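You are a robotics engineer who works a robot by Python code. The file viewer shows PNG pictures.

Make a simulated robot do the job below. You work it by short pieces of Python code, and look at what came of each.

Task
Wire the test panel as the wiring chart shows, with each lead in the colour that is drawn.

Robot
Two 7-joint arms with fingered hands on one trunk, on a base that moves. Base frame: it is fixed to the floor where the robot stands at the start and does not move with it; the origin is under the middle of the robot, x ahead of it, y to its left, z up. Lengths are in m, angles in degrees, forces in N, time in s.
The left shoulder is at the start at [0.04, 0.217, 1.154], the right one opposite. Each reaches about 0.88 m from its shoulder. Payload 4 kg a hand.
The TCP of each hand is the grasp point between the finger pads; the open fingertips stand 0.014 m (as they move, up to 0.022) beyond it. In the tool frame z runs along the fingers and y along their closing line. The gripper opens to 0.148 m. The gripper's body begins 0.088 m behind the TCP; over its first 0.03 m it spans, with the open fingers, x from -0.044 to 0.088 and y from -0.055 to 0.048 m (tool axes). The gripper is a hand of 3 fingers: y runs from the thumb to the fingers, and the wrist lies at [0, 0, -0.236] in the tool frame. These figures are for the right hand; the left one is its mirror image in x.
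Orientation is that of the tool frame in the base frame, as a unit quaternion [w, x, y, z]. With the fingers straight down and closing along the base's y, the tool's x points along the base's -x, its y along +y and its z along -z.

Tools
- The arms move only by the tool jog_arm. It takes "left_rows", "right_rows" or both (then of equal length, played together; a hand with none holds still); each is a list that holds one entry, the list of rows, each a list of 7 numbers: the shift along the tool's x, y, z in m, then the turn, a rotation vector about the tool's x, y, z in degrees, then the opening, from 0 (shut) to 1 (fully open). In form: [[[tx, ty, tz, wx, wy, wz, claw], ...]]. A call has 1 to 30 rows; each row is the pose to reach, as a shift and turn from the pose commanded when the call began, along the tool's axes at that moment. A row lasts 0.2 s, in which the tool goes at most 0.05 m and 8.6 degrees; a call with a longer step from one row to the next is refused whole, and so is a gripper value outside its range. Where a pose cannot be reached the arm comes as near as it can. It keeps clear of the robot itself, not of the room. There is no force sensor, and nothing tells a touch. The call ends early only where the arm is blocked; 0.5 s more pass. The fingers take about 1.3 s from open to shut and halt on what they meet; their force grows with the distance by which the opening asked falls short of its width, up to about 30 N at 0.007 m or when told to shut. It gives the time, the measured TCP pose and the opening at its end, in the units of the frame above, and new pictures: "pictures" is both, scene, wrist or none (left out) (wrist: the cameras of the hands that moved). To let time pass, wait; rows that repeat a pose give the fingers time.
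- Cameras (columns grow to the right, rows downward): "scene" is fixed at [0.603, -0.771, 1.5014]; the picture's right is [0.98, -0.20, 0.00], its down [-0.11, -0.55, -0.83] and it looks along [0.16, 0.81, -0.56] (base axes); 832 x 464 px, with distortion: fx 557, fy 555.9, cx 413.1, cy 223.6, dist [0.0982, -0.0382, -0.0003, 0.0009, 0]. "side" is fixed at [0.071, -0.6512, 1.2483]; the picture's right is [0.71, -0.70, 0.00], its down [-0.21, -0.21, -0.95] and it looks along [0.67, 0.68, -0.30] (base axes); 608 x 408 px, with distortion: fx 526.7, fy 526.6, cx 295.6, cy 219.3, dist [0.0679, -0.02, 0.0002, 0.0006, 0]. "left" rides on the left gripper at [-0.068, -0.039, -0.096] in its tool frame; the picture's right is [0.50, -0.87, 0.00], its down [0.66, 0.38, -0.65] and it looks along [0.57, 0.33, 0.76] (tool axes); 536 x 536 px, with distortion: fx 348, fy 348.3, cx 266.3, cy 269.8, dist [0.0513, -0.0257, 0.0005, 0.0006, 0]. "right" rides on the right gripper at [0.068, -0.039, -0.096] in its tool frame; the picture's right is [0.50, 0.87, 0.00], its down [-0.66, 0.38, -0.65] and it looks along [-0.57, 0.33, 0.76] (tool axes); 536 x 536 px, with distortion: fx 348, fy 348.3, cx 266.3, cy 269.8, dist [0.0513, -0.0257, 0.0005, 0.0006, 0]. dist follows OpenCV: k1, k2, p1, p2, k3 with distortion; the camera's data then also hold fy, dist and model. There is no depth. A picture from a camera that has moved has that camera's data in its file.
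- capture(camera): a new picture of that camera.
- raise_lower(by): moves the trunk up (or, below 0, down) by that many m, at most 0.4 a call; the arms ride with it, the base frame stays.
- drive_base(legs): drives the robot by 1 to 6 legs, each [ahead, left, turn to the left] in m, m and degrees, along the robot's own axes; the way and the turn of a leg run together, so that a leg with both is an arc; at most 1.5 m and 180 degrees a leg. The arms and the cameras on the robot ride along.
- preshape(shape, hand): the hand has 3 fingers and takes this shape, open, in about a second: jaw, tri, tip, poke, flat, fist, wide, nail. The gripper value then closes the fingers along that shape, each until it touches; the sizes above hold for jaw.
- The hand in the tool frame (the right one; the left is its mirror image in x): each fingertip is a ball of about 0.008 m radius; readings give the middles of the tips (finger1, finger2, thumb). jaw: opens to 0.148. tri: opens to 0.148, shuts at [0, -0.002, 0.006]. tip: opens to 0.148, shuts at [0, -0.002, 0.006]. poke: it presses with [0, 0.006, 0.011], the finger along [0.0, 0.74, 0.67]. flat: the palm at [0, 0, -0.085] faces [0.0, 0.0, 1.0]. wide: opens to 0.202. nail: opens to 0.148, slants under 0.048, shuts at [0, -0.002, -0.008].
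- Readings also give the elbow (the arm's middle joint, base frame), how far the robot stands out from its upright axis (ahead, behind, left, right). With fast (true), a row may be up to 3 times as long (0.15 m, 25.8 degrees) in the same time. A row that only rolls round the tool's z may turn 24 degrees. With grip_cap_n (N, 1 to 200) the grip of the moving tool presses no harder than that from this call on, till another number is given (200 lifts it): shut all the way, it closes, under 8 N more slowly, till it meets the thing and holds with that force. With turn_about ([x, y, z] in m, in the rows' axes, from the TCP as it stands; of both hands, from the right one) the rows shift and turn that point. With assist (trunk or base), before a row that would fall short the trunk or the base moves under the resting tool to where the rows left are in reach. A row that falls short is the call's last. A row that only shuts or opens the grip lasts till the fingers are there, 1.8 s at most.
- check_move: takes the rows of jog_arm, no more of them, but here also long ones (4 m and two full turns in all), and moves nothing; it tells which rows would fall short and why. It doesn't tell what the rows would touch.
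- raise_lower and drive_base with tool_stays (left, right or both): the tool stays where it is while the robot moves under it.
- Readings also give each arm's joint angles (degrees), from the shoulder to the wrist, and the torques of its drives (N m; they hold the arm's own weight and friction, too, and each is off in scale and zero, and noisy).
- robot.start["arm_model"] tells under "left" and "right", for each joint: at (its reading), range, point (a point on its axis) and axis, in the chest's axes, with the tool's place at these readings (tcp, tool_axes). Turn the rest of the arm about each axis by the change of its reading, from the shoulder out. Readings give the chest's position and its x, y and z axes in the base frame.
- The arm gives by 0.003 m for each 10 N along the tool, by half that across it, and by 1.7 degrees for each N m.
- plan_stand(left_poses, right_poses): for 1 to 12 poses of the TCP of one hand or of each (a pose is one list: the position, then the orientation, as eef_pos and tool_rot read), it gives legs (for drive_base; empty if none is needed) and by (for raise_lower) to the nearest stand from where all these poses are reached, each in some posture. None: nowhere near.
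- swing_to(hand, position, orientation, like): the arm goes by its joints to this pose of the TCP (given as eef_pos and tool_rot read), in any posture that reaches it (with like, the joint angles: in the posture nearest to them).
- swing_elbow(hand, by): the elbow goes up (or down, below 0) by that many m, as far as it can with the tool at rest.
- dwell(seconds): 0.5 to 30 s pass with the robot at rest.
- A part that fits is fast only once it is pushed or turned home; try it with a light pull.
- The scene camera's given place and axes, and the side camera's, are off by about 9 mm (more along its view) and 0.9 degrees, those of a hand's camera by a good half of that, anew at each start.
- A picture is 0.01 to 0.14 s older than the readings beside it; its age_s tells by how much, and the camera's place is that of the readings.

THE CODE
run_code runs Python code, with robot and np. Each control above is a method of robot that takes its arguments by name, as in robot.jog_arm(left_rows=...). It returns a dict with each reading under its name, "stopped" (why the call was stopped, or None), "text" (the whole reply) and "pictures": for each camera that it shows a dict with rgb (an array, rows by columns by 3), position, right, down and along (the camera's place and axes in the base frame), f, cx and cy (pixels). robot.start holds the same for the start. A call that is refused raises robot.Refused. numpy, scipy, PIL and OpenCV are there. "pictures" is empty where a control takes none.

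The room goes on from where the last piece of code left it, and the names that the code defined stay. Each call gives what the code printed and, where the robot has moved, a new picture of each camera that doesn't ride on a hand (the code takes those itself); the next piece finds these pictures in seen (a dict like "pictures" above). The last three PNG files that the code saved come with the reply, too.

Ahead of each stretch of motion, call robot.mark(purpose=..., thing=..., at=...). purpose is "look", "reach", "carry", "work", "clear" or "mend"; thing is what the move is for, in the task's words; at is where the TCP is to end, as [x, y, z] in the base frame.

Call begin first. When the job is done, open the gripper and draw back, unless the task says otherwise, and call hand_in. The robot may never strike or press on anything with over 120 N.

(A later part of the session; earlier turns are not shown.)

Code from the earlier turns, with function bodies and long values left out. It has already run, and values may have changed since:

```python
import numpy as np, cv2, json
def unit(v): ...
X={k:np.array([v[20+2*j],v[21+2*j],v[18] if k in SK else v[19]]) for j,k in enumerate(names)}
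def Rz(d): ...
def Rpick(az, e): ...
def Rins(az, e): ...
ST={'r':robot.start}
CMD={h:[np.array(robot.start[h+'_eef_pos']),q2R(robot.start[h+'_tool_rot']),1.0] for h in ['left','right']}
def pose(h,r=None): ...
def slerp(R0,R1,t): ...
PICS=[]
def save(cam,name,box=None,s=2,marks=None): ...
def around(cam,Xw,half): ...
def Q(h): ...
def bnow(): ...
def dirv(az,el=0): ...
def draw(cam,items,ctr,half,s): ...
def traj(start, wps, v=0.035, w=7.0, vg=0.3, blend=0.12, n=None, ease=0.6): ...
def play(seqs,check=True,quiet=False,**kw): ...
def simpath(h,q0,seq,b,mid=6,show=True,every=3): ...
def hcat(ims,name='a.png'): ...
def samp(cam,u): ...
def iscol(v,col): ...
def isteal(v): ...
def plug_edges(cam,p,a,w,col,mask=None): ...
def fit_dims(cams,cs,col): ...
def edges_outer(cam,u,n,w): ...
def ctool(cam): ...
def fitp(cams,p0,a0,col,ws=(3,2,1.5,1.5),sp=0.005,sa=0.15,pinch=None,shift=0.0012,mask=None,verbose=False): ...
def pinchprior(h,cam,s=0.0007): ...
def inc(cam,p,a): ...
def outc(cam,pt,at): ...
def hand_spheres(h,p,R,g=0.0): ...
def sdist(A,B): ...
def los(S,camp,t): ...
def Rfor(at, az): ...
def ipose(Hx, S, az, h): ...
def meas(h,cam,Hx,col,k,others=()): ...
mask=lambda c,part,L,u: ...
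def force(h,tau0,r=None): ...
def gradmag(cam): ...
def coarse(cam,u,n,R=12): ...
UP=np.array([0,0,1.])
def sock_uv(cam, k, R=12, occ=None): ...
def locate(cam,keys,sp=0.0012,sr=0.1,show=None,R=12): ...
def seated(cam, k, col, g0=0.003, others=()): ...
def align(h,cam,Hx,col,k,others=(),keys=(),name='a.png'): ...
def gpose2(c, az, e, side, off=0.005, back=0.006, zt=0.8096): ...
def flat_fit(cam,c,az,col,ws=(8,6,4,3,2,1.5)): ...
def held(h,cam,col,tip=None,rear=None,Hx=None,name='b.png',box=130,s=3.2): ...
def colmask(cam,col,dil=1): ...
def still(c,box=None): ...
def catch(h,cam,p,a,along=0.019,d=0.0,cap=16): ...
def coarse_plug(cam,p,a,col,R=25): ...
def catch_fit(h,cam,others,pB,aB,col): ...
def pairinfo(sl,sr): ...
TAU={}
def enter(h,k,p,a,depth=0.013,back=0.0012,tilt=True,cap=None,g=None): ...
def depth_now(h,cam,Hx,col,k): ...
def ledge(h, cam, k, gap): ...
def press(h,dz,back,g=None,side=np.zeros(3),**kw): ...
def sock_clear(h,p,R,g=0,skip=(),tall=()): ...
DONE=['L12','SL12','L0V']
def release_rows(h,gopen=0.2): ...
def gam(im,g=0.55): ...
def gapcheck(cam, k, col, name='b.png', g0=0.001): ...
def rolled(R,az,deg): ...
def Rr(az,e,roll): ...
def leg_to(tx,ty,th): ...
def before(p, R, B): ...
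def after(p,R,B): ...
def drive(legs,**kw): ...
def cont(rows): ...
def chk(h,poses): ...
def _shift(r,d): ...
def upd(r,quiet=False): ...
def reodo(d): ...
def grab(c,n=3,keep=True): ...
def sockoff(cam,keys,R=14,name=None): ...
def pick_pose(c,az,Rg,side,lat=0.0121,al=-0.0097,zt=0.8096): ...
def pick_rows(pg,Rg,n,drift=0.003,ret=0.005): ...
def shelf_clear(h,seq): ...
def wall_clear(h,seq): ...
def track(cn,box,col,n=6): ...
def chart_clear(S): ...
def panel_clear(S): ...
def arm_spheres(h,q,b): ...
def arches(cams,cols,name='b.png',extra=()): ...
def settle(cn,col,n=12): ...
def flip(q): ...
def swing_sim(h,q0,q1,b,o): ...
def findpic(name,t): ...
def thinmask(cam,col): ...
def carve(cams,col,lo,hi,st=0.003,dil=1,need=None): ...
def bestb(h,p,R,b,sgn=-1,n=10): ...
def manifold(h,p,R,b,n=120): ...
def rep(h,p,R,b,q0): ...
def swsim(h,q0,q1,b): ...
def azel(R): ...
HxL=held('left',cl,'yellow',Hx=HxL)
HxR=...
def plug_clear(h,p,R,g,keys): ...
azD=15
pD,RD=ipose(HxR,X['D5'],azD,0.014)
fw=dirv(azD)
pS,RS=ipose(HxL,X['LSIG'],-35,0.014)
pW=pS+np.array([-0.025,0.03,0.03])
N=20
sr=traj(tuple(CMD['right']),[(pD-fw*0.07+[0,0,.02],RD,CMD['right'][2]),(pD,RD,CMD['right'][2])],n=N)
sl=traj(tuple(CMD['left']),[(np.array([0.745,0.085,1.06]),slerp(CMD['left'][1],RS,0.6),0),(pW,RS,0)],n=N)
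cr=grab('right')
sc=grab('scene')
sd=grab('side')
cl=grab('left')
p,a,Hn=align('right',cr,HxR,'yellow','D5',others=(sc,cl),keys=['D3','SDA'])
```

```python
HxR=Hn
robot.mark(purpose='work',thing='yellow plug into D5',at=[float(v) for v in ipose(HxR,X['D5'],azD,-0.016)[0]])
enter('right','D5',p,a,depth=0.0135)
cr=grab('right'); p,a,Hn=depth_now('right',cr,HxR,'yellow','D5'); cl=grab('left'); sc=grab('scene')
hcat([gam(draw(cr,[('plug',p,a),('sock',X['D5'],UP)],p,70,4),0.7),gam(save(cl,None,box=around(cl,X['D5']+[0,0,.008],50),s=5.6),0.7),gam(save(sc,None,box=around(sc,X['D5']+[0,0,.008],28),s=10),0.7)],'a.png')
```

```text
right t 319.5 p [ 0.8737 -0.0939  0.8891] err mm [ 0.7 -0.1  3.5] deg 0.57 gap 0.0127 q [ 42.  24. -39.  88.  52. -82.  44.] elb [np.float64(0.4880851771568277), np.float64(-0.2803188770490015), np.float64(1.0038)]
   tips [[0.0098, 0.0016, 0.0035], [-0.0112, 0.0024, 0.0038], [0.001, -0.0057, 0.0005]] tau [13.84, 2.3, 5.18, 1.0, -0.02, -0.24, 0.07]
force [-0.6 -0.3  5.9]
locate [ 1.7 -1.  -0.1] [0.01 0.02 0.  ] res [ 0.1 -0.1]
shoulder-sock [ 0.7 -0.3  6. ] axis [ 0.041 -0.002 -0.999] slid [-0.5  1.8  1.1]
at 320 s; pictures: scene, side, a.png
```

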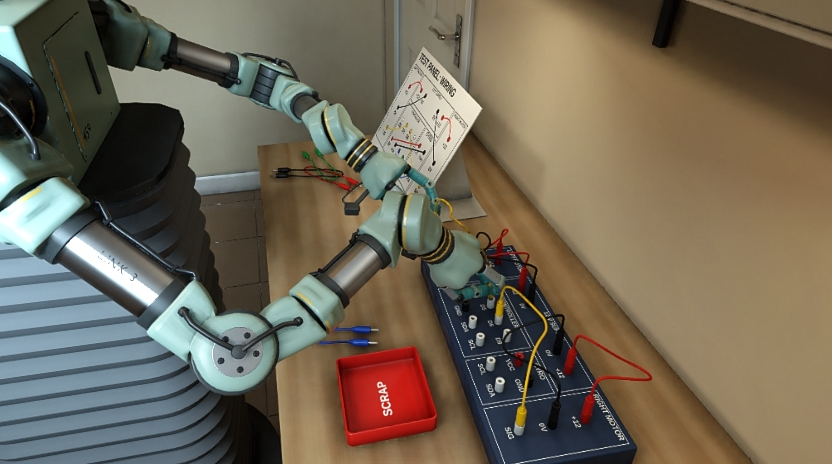

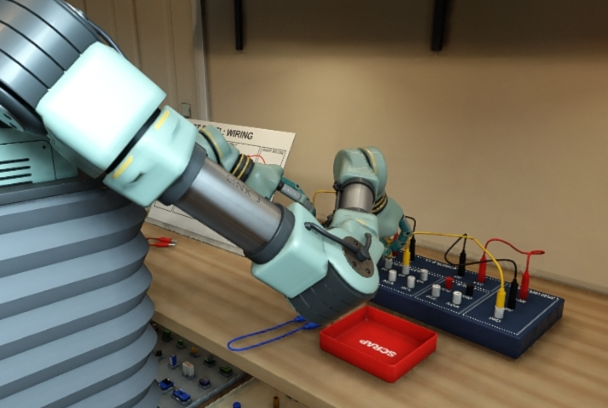

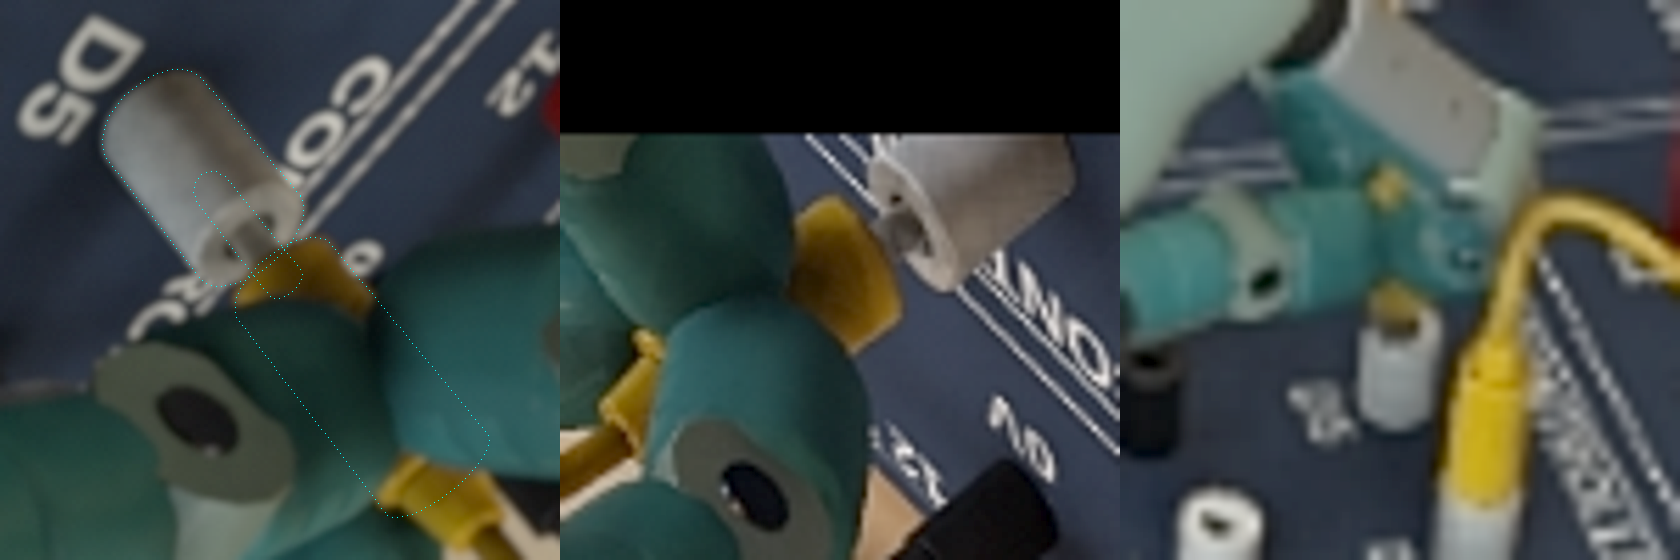

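```python
HxR=Hn
press('right',0.015,0.002,g=0.01,grip_cap_n=200)
def views(k,cams=('right','left','scene'),name='a.png'):
    out=[]; C={}
    for n in cams:
        c=grab(n); C[n]=c; s=c.fx/np.linalg.norm(c.p-X[k]); hh=int(np.clip(0.028*s,22,80)); out.append(gam(save(c,None,box=around(c,X[k]+[0,0,.008],hh),s=280/hh),0.65))
    hcat(out,name); return C
C=views('D5'); cr=C['right']; p,a,Hn=depth_now('right',cr,HxR,'yellow','D5')
```

```text
right t 321.2 p [ 0.8718 -0.0951  0.8706] err mm [ 0.7 -0.8 -0. ] deg 0.26 gap 0.0042 q [ 41.  24. -40.  86.  51. -80.  42.] elb [np.float64(0.48438517715682766), np.float64(-0.2772188770490015), np.float64(0.9995)]
   tips [[0.0114, 0.0053, 0.0057], [-0.0113, 0.0001, 0.006], [-0.0009, -0.0028, 0.0029]] tau [17.8, 2.6, 6.17, 1.86, -0.73, -0.08, 0.12]
force [-2.3  1.1  1.8]
locate [ 2.7 -1.1 -0.1] [0.01 0.02 0.  ] res [ 0.1 -0.1]
shoulder-sock [ -5.   -1.3 -10.5] axis [ 0.013  0.002 -1.   ] slid [ 0.9 -0.8 -2.3]
at 321 s; pictures: scene, side, a.png
```

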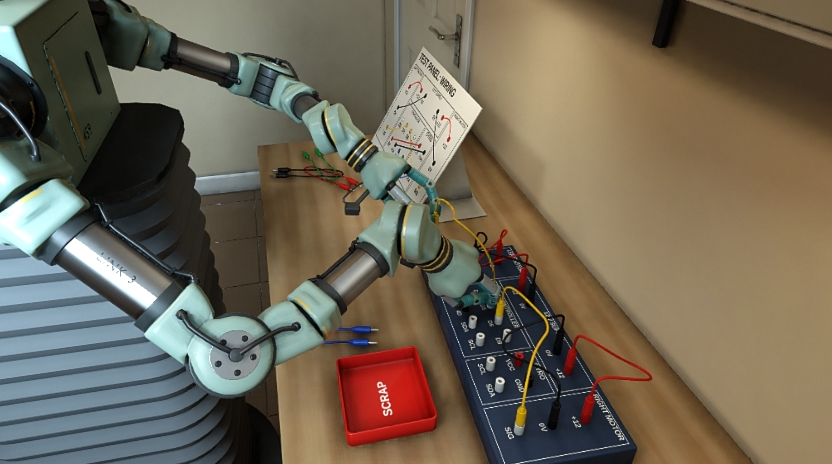

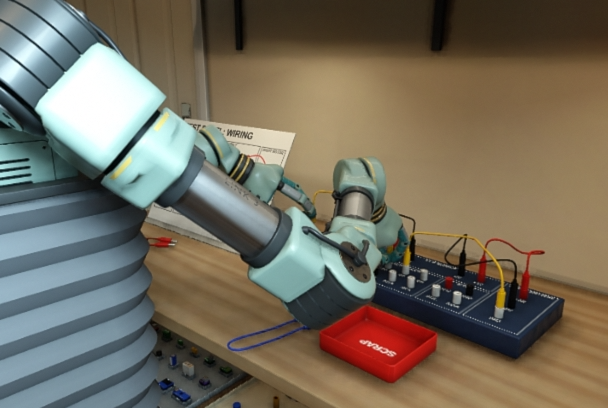

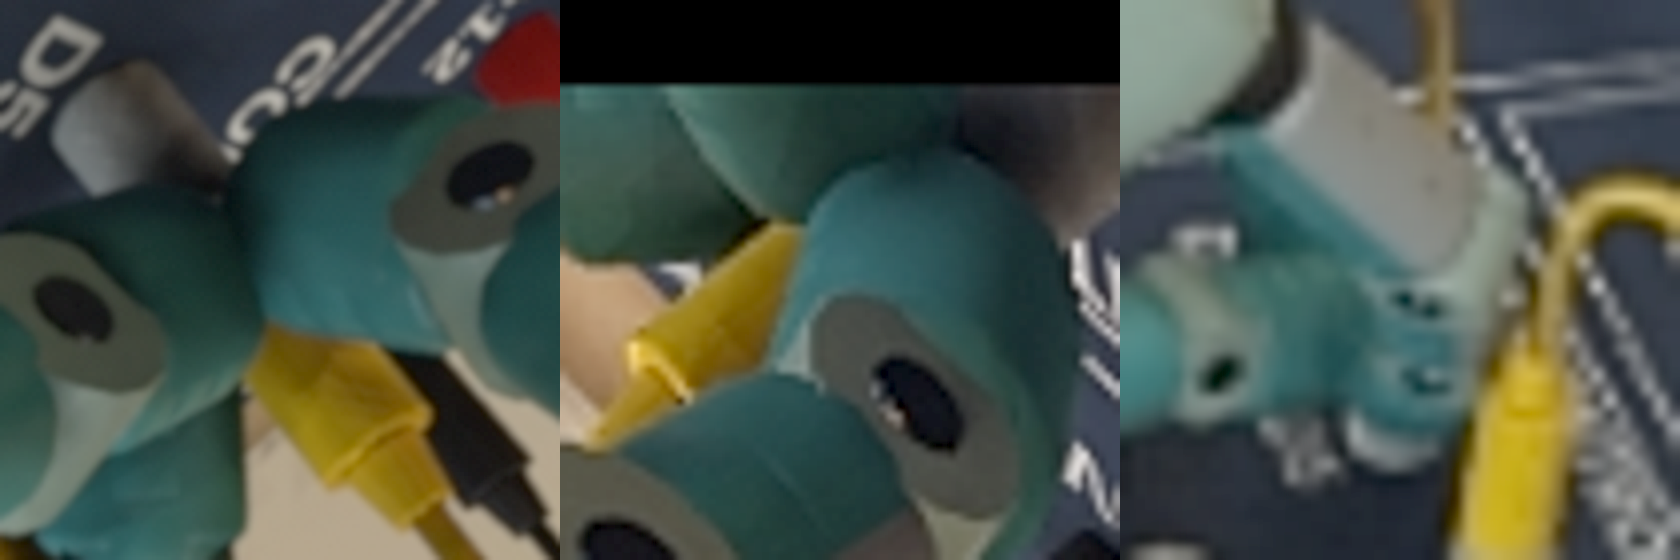

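```python
cl=C['left']; locate(cl,['D3','LSIG']); locate(cr,['D3','SDA'])
for g0 in (0.0,0.005):
    ps,as_=seated(cr,'D5','yellow',g0=g0,others=[cl])
hcat([gam(draw(c,[('plug',ps,as_),('sock',X['D5'],UP)],X['D5']+[0,0,.018],hh,300/hh),0.7) for c,hh in [(cr,90),(cl,60)]],'a.png')
```

```text
locate [-2.4  0.4  0.5] [-0.02 -0.02 -0.02] res [-0.   0.1 -0.2 -0.3]
locate [ 2.7 -1.1  0.7] [0.01 0.02 0.  ] res [-0.   0.   0.3 -0.3]
D5 gap mm 1.4 lean deg x,y [-1.3 -0.1]
D5 gap mm 1.4 lean deg x,y [-1.3 -0.1]
at 321 s; pictures: a.png
```

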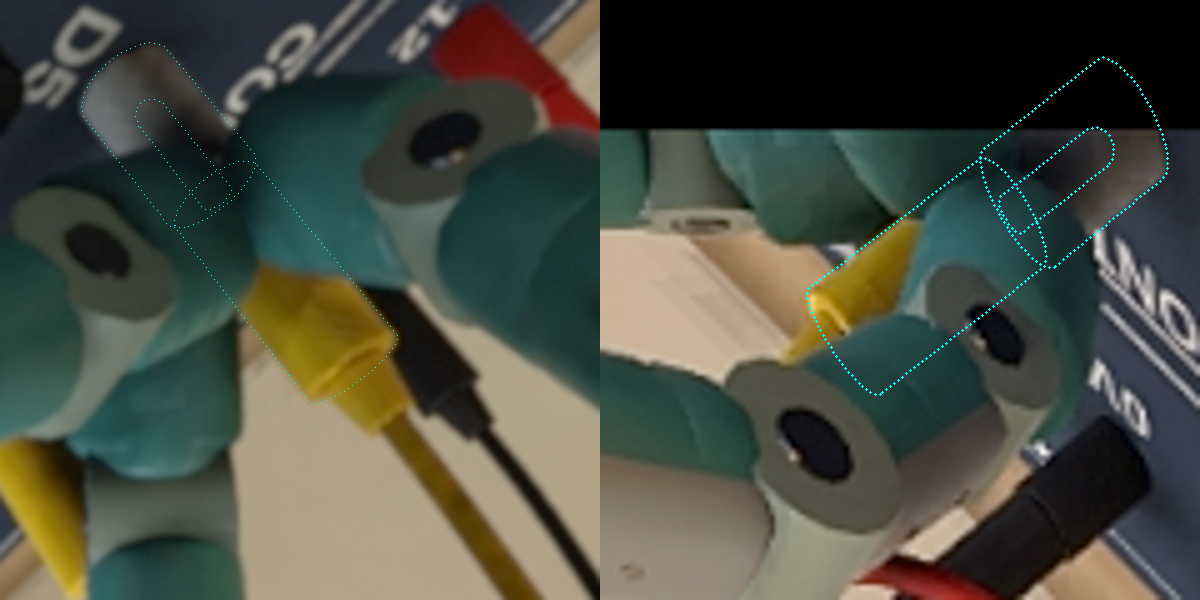

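```python
pc,Rc,g=CMD['right']; pm=pose('right')[0]; t,R=ctool(cr); pt=pm+(X['D5']+[0,0,0.001+0.030]-(t+R@np.array([0,0.0052,0.0055]))); print(((pt-pm)*1e3).round(1))
rows=[(pm+[0,0,.001],Rc,0.08),(pm+0.2*(pt-pm),Rc,0.13),(pm+0.65*(pt-pm),Rc,0.14),(pt,Rc,0.14)]
print([sock_clear('right',*x,skip=['D5'])[0][0] for x in rows])
robot.mark(purpose='clear',thing='yellow plug in D5',at=[float(v) for v in pt])
play({'right':rows},check=False)
C=views('D5')
```

```text
[ 5.3  2.  21.3]
[(-0.0046, 'GND'), (-0.0041, 'GND'), (0.0024, 'GND'), (0.0095, 'GND')]
right t 323.0 p [ 0.8771 -0.0944  0.8921] err mm [-0.  -1.3  0.2] deg 0.21 gap 0.021 q [ 43.  24. -39.  87.  53. -83.  44.] elb [np.float64(0.4932851771568277), np.float64(-0.2790188770490015), np.float64(1.009)]
   tips [[0.0165, 0.009, 0.0071], [-0.0162, 0.0101, 0.0061], [0.0001, -0.0193, 0.0059]] tau [16.85, 2.2, 7.04, 2.99, -0.07, 0.22, 0.11]
at 323 s; pictures: scene, side, a.png
```

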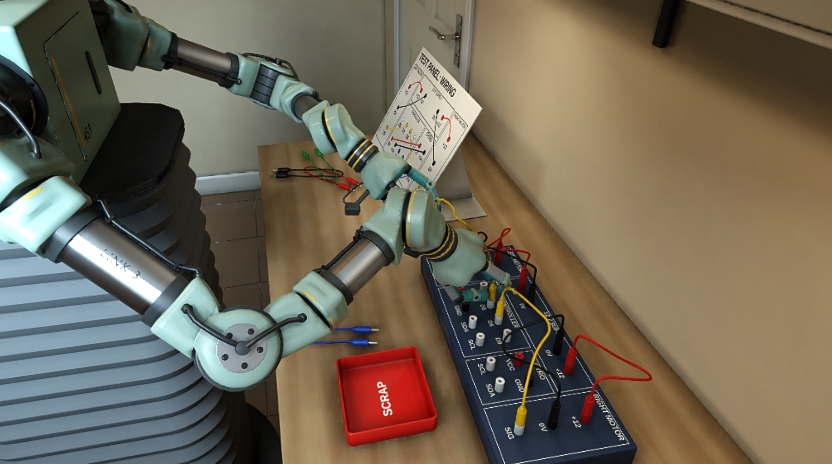

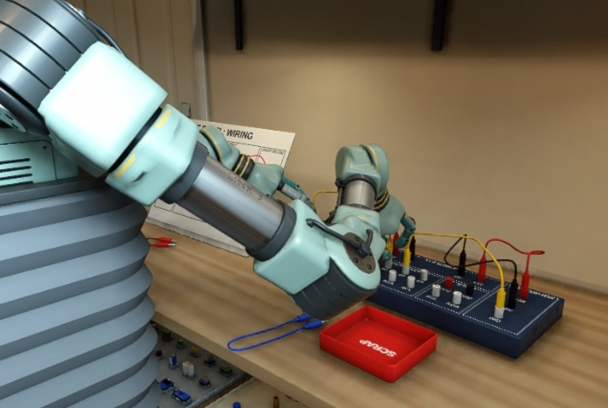

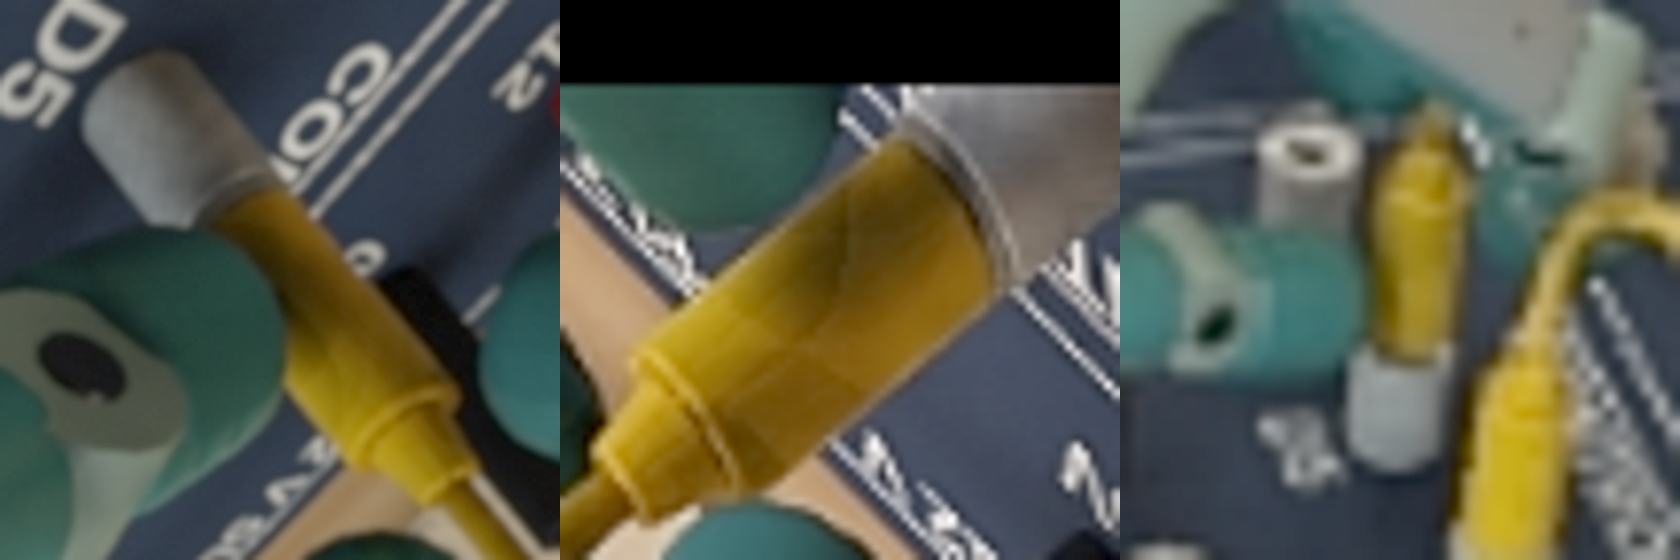

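```python
cr=C['right']; locate(cr,['D5','D3','SDA']); ps,as_=seated(cr,'D5','yellow',g0=0.002)
pc,Rc,g=CMD['right']; t,R=ctool(cr); d=(X['D5']+[0,0,0.002+0.030]-(t+R@np.array([0,0.0052,0.0055]))); print((d*1e3).round(1))
pt=pc+d; TAU['right']=np.array(ST['r']['right_joint torques'])
bk=-unit(Rc[:,2]*[1,1,0])
rows=[(pt,Rc,0.10),(pt,Rc,0.05),(pt,Rc,0.01),(pt,Rc,0.0)]+[(pt+bk*0.003*min(1,1.15*(i+1)/4)-[0,0,0.014*(i+1)/4],Rc,0.0) for i in range(4)]
robot.mark(purpose='work',thing='yellow plug into D5',at=[float(v) for v in rows[-1][0]])
play({'right':rows},check=False,grip_cap_n=200); print(force('right',TAU['right']).round(1))
C=views('D5')
```

```text
locate [ 0.1 -0.2  1. ] [-0.  0.  0.] res [ 0.1 -0.  -0.4  0.3  0.1 -0.2]
D5 gap mm 2.6 lean deg x,y [-5.1  2.5]
[-0.9  1.4  2. ]
right t 325.5 p [ 0.8733 -0.0945  0.889 ] err mm [-0.  -2.   9.1] deg 0.85 gap 0.0083 q [ 42.  24. -39.  88.  52. -82.  44.] elb [np.float64(0.4882851771568277), np.float64(-0.2786188770490015), np.float64(1.0071)]
   tips [[0.0083, 0.0058, 0.0047], [-0.0083, 0.0062, 0.005], [-0.0003, -0.0067, 0.0031]] tau [7.85, 1.19, 2.36, -1.96, 0.81, -0.89, 0.08]
[-3.3 -2.  16.5]
at 329 s; pictures: scene, side, a.png
```

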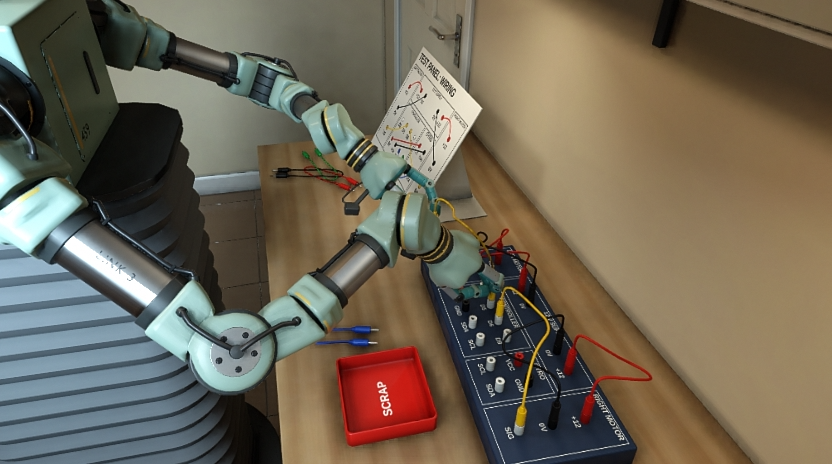

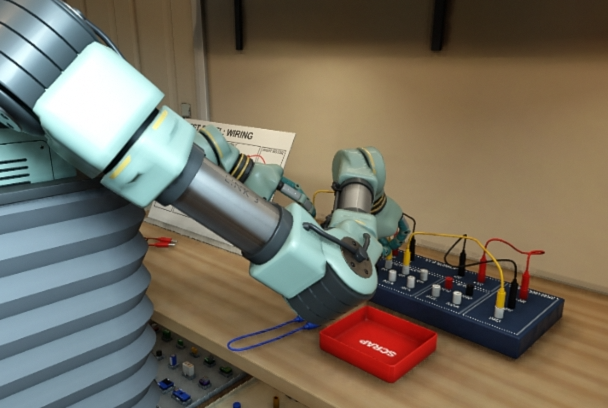

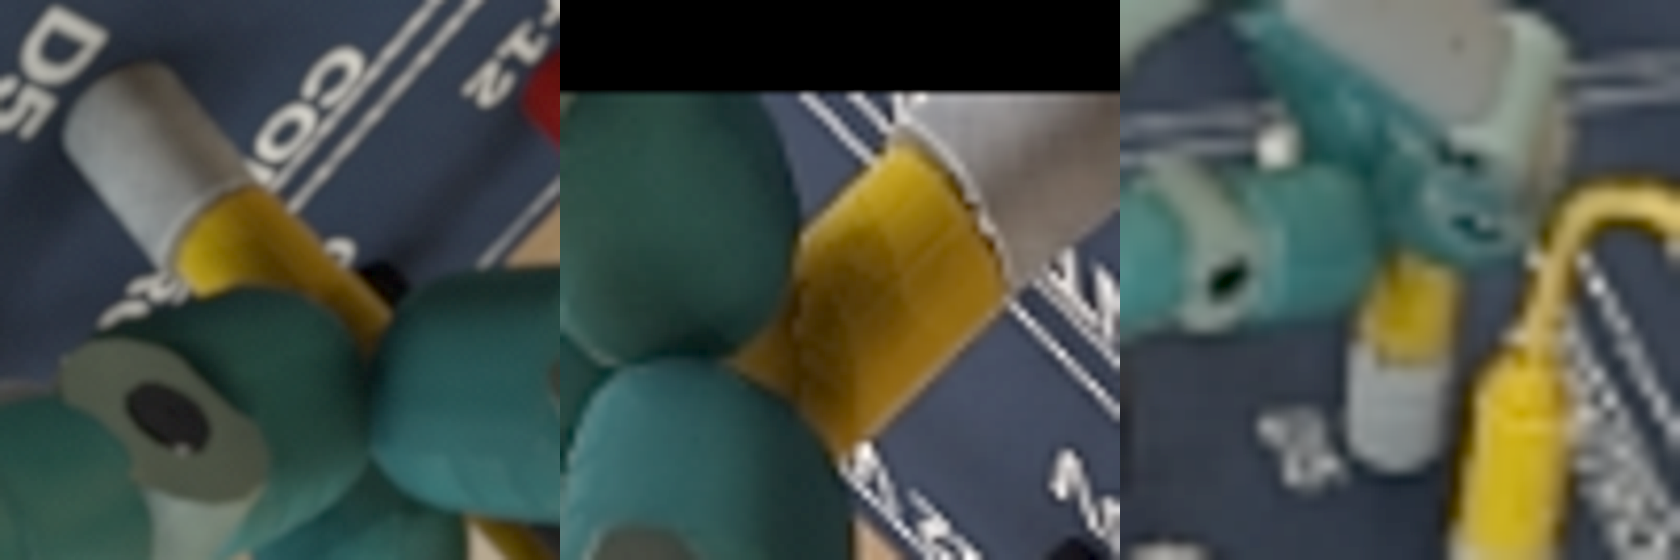

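```python
pc,Rc,g=CMD['right']; bk=-unit(Rc[:,2]*[1,1,0]); pm=pose('right')[0]
st=[(pc+bk*0.002,Rc,0.0),(pc+bk*0.003,Rc,0.0)]
pm2=pm+bk*0.002
rows=st+[(0.5*(pc+pm)+bk*0.002,Rc,0.05),(pm2+[0,0,.002],Rc,0.12),(pm2+[0,0,.005]+bk*.004,Rc,0.16),(pm2+[0,0,.009]+bk*.014,Rc,0.18)]
PWR=np.array([0.705,-0.11,1.02])
ret=traj(rows[-1],[(rows[-1][0]+bk*0.06+[0,0,0.018],Rc,0.18),(PWR,Rins(38,45),0.28)],v=0.03)
sr=rows+ret
pS,RS=ipose(HxL,X['LSIG'],-35,0.014)
sl=[tuple(CMD['left'])]*9+traj(tuple(CMD['left']),[(pS,RS,0)],n=len(sr)-9)
print(len(sr)); pairinfo(sl,sr); print(simpath('right',Q('right'),sr,bnow(),show=False)[0],sock_clear('left',*ipose(HxL,X['LSIG'],-35,-0.02),skip=['LSIG']),plug_clear('left',*ipose(HxL,X['LSIG'],-35,-0.02),0.18,['L0V']))
robot.mark(purpose='carry',thing='yellow lead to left motor SIG',at=[float(v) for v in pS])
play({'left':sl,'right':sr})
cl=grab('left'); cr=grab('right'); sc=grab('scene'); sd=grab('side')
hcat([gam(save(cl,None,s=1.5),0.7),gam(save(cr,None,s=1.5),0.7)],'b.png')
hcat([gam(save(c,None,box=around(c,X['D5']+[0,0,.008],hh),s=280/hh),0.65) for c,hh in [(cl,50),(sc,22),(sd,22)]],'c.png')
```

```text
15
hand gap 0.06 span [0.17, 0.17, 0.17, 0.17, 0.17, 0.17, 0.19, 0.22]
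15.964566714719126 ([(0.0333, 'L0V'), (0.0548, 'V5')], 0.0086) [('L0V', 22.3, 26.3)]
left t 333.8 p [0.8313 0.026  0.9108] err mm [-1.6 -0.  -0.3] deg 0.3 gap 0.0172 q [ 58.  20. -78.  92.  36. -54.  62.] elb [np.float64(0.5393851771568277), np.float64(0.3841811229509985), np.float64(1.0574)]
   tips [[-0.0102, -0.0002, 0.0025], [0.0093, 0.0015, 0.0022], [0.0004, -0.0065, 0.0003]] tau [11.79, -0.86, 8.16, 2.6, -0.43, 0.08, 0.14]
right t 333.8 p [ 0.7052 -0.1137  1.02  ] err mm [ 0.2 -3.7  0. ] deg 0.17 gap 0.0412 q [ 39.  49. -32. 129.  84. -92.  46.] elb [np.float64(0.4206851771568277), np.float64(-0.41351887704900153), np.float64(1.0596)]
   tips [[0.0249, 0.0147, 0.0061], [-0.025, 0.0139, 0.0057], [0.0001, -0.0297, 0.0062]] tau [12.84, 6.31, 7.91, 0.09, -0.12, 0.29, 0.0]
at 334 s; pictures: scene, side, b.png, c.png
```

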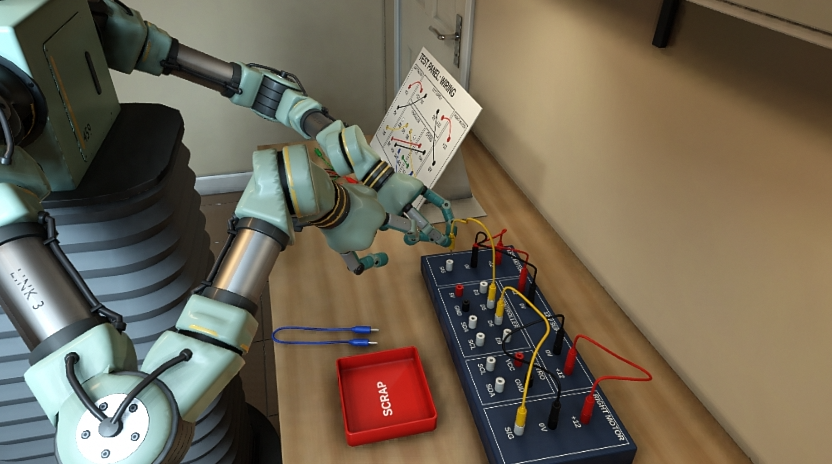

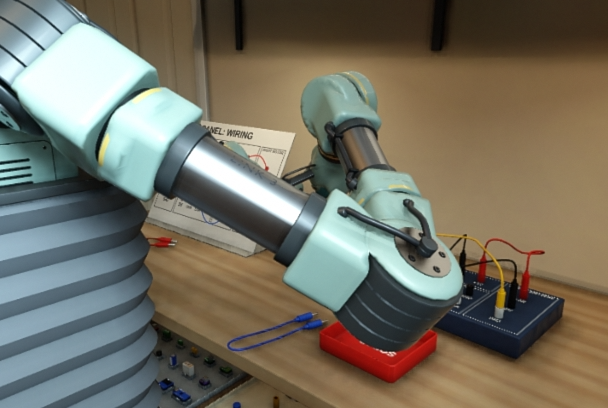

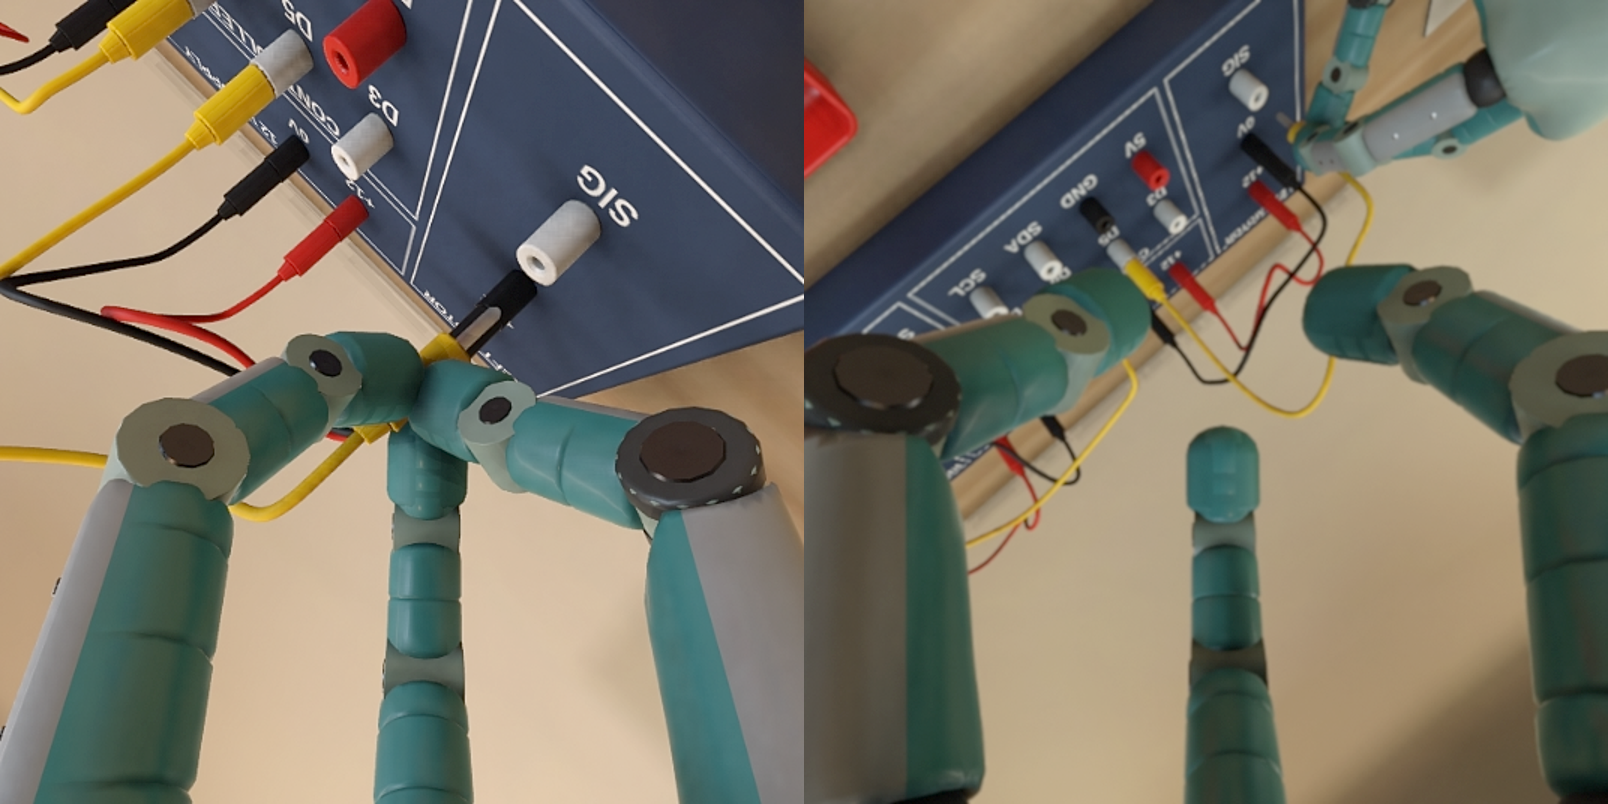

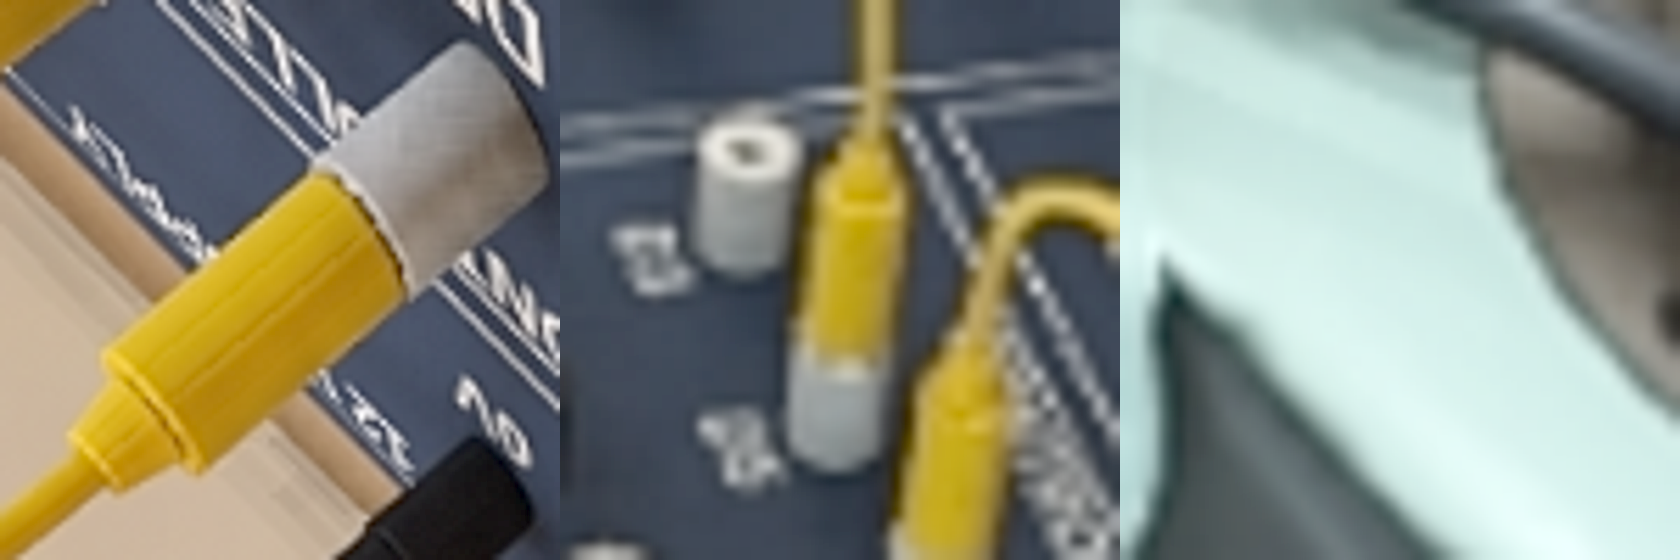

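```python
DONE.append('D5')
locate(sc,['LSIG'],sp=0.0008,sr=0.02,R=3); locate(cr,['LSIG','D3'])
p,a,Hn=align('left',cl,HxL,'yellow','LSIG',others=(sc,cr),keys=['D3'],name='b.png')
HxL=Hn
```

```text
locate [-0.1 -0.5  0. ] [ 0. -0. -0.] res [-0.  -0.2]
locate [ 0.9  0.  -0. ] [0.   0.03 0.02] res [ 0.1  0.  -0.1 -0.1]
locate [-0.6 -0.3  0.2] [-0.01 -0.01 -0.01] res [-0.  -0.1 -0.1  0.4]
own  tip [ 1.2  1.5 14.9] axis [-0.01   0.026 -1.   ]
  n [91, 23, 38] sd mm [0.38 0.04 0.13] deg [0.7 0.2] nuis [ 0.    0.   -0.25  0.03  0.11 -0.26 -0.16 -0.    0.  ]
all  tip [ 1.5  1.4 14.9] axis [-0.003  0.026 -1.   ]
in hand [  0.4 -12.5  19.8] [-0.004 -0.836  0.549] theta 57 moved [1.1 0.3 1. ] turned 1.2
at 334 s; pictures: b.png
```

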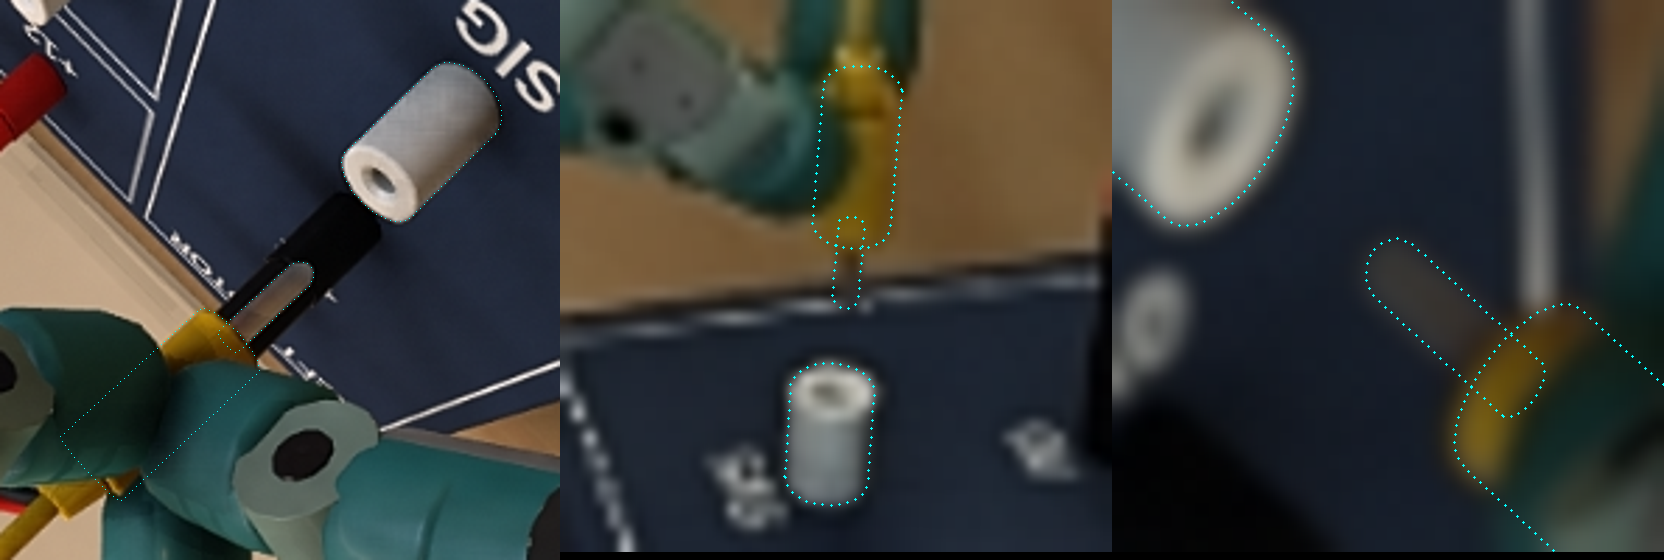

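```python
robot.mark(purpose='work',thing='yellow plug into left motor SIG',at=[float(v) for v in ipose(HxL,X['LSIG'],-35,-0.016)[0]])
enter('left','LSIG',p,a,depth=0.0135)
C=views('LSIG',('left','right','scene')); cl=C['left']; p,a,Hn=depth_now('left',cl,HxL,'yellow','LSIG')
```

```text
left t 335.8 p [0.829  0.0246 0.8855] err mm [-0.7 -1.7  2.9] deg 0.25 gap 0.017 q [ 55.  20. -78.  90.  30. -49.  62.] elb [np.float64(0.5303851771568276), np.float64(0.3825811229509985), np.float64(1.0422)]
   tips [[-0.0099, 0.0017, 0.0027], [0.0103, 0.0024, 0.0024], [0.0007, -0.0056, 0.0003]] tau [8.83, -0.19, 4.96, 1.63, 0.15, -0.13, 0.18]
force [0.4 0.8 5.7]
locate [-2.  -0.1  0.1] [ 0.   -0.02 -0.  ] res [-0.1 -0. ]
shoulder-sock [-0.7 -0.4  6.5] axis [ 0.017  0.036 -0.999] slid [ 0.4  1.  -0.7]
at 340 s; pictures: scene, side, a.png
```

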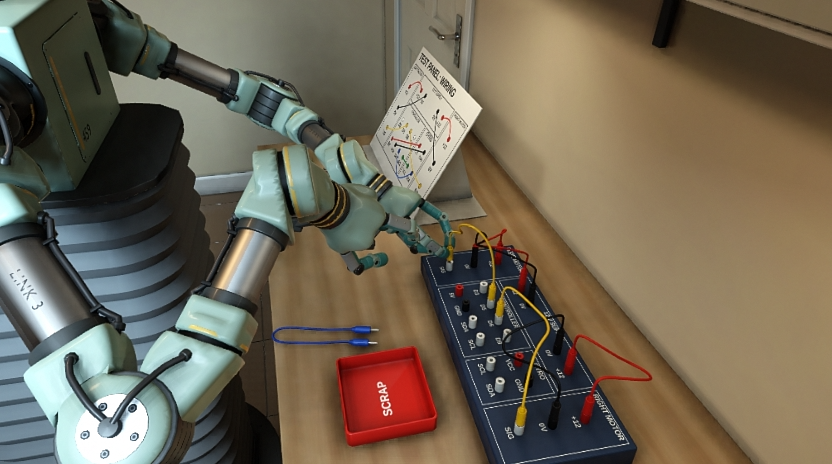

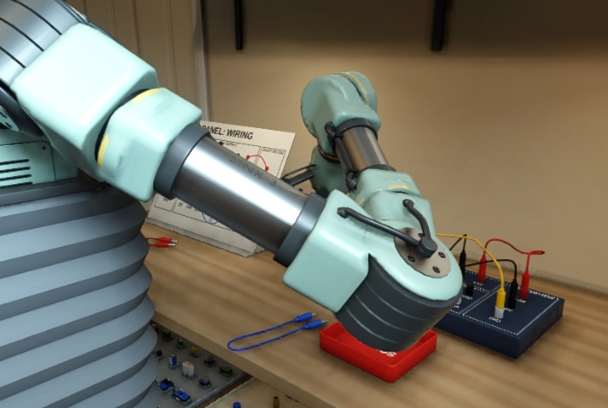

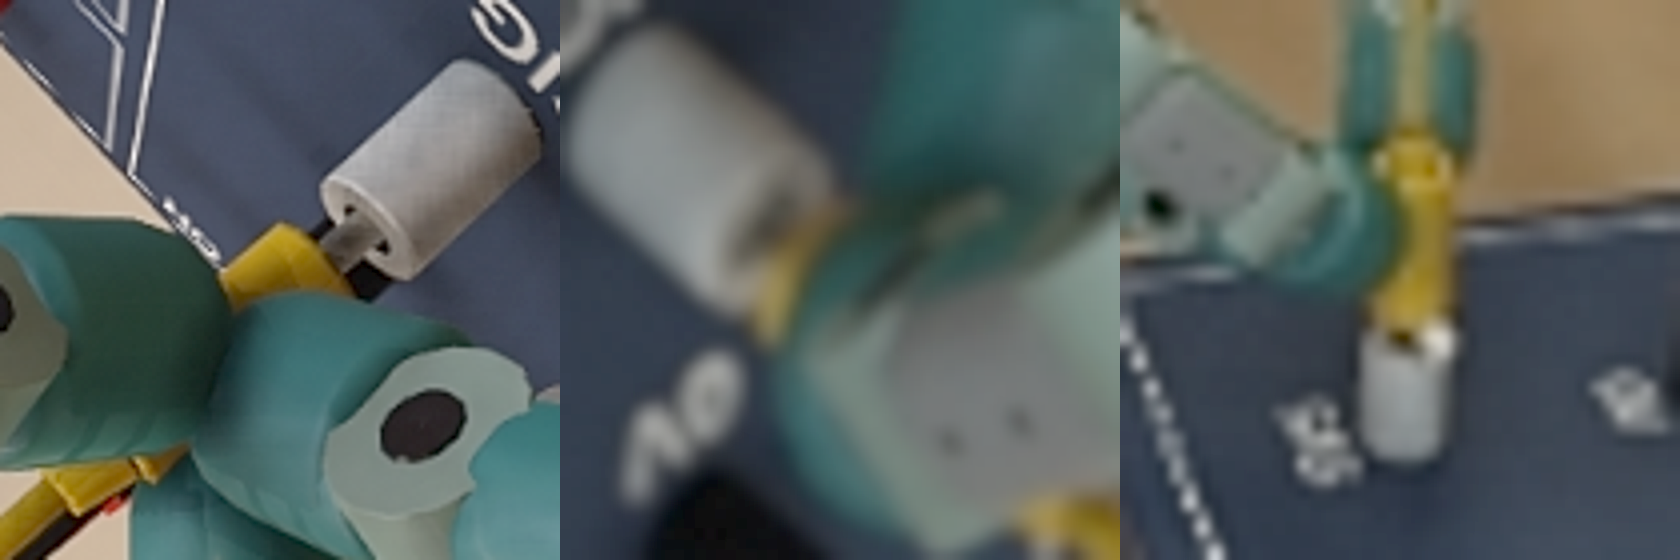

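```python
HxL=Hn
press('left',0.016,0.0005,grip_cap_n=200)
C=views('LSIG',('left','right','scene')); cl=C['left']; p,a,Hn=depth_now('left',cl,HxL,'yellow','LSIG')
```

```text
left t 342.9 p [0.8298 0.0257 0.8771] err mm [ 0.5 -0.8 10.5] deg 1.0 gap 0.016 q [ 53.  20. -78.  88.  28. -47.  61.] elb [np.float64(0.5278851771568276), np.float64(0.3815811229509985), np.float64(1.0363)]
   tips [[-0.0101, 0.0017, 0.0034], [0.0096, 0.0032, 0.0037], [-0.0004, -0.0016, -0.0029]] tau [3.65, 1.07, -1.68, -0.89, 2.1, -0.74, 0.06]
force [ 3.3  1.7 17.5]
locate [-0.5 -0.5  0. ] [ 0.01 -0.01 -0.  ] res [-0. -0.]
shoulder-sock [-0.7 -0.3 -0.1] axis [ 0.034  0.026 -0.999] slid [-0.1  1.  -0.8]
at 343 s; pictures: scene, side, a.png
```

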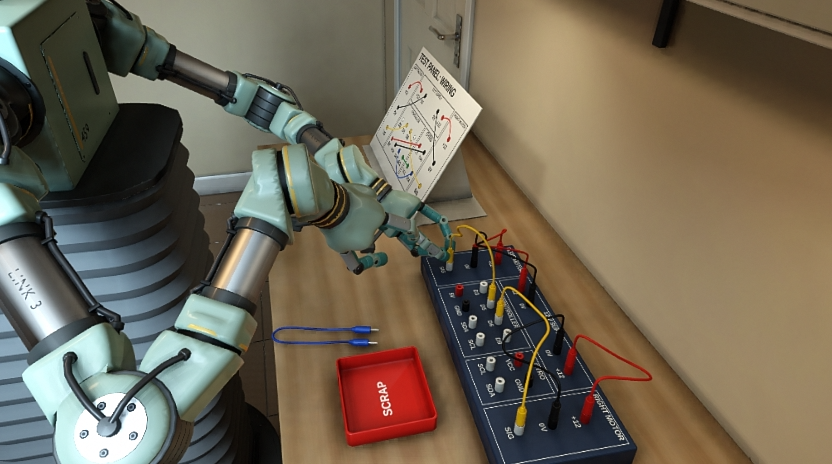

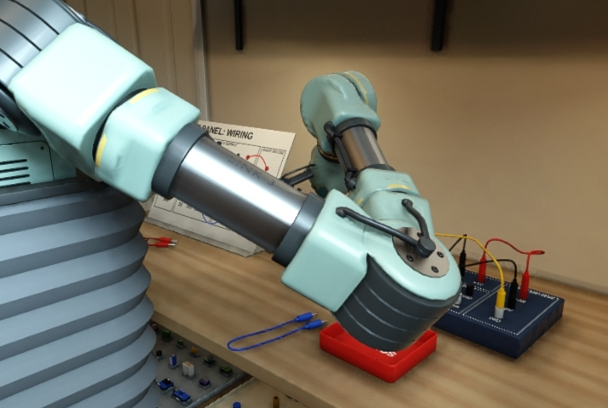

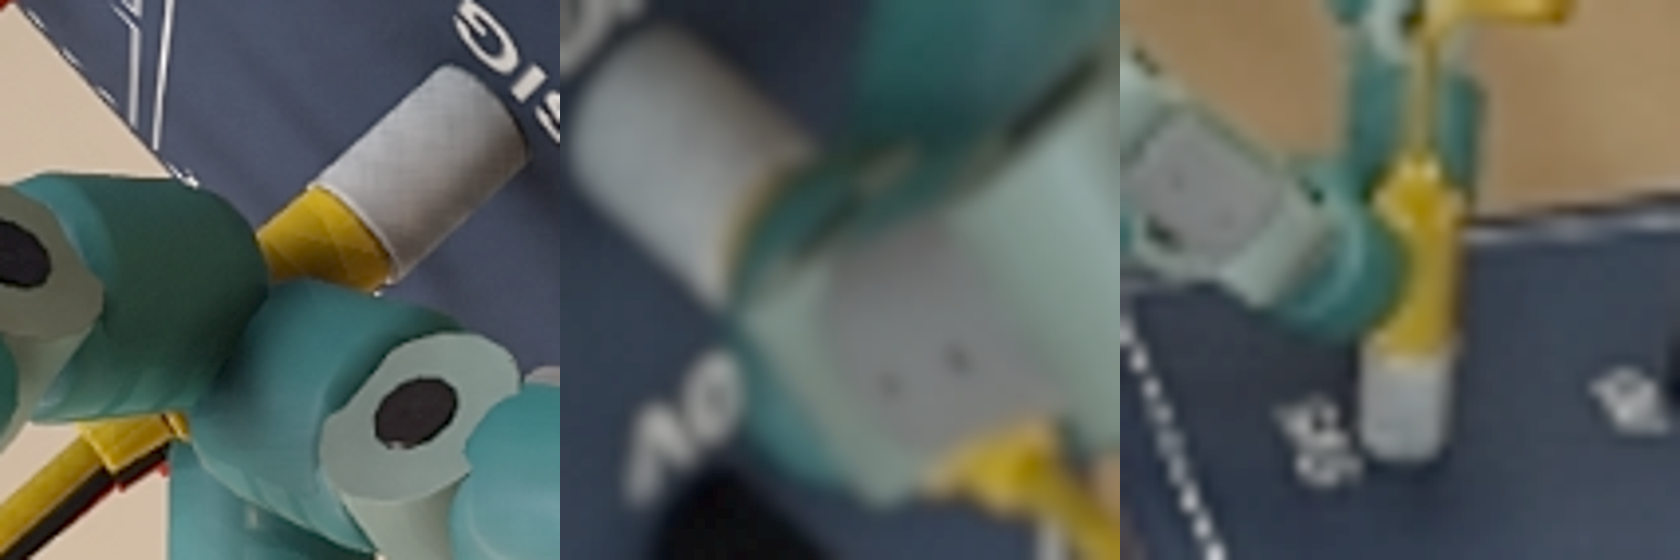

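```python
DONE.append('LSIG')
cR,azR=flat_fit(PICS[2],np.array([0.701,0.444,.806]),-50,'red'); print(cR,azR, flat_fit(PICS[2],np.array([0.679,0.421,.806]),-50,'red'))
rows,bk=release_rows('left',0.18); p1,R1,g1=rows[-1]
for azg in (-36,-50,-62):
    Rg=Rpick(azg,47); pg,n=pick_pose(cR,azR,Rg,1)
    for sg in (1,-1):
        wp=[(p1+bk*0.06+[0,0,.02],R1,0.18),(np.array([0.71,0.2,0.97]),Rr(-40,42,sg*60),0.16),(np.array([0.69,0.36,0.94]),Rr((azg-40)/2,45,sg*130),0.16),(pg+[-0.003,0.003,0.045],Rg,0.16),(pg+[0,0,0.016],Rg,0.16)]
        seq=rows+traj(rows[-1],wp); w,qe=simpath('left',Q('left'),seq,bnow(),show=False)
        print(azg,sg,len(seq),round(w),qe.round(),min(chart_clear(hand_spheres('left',*x)) for x in seq))
```

```text
[0.7017 0.441  0.806 ] -51.06796637689186 (array([0.6807, 0.4194, 0.806 ]), np.float64(-45.77084568069212))
-36 1 38 -1 [  88.   67. -136.   94.   -4.    5.  -98.] 0.0633
-36 -1 38 7 [ 22.  67. -44.  94.  96. -38. 162.] 0.0633
-50 1 40 -1 [  25.   15.   36.   93.  113. -162. -170.] 0.0598
-50 -1 36 19 [ 31.  66. -50.  85. 120. -48. 134.] 0.0598
-62 1 41 -1 [  25.   21.   27.   89.  122. -162. -170.] 0.0565
-62 -1 35 20 [ 36.  62. -53.  75. 132. -63. 122.] 0.0565
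at 343 s; pictures: none, as the robot has not moved
```

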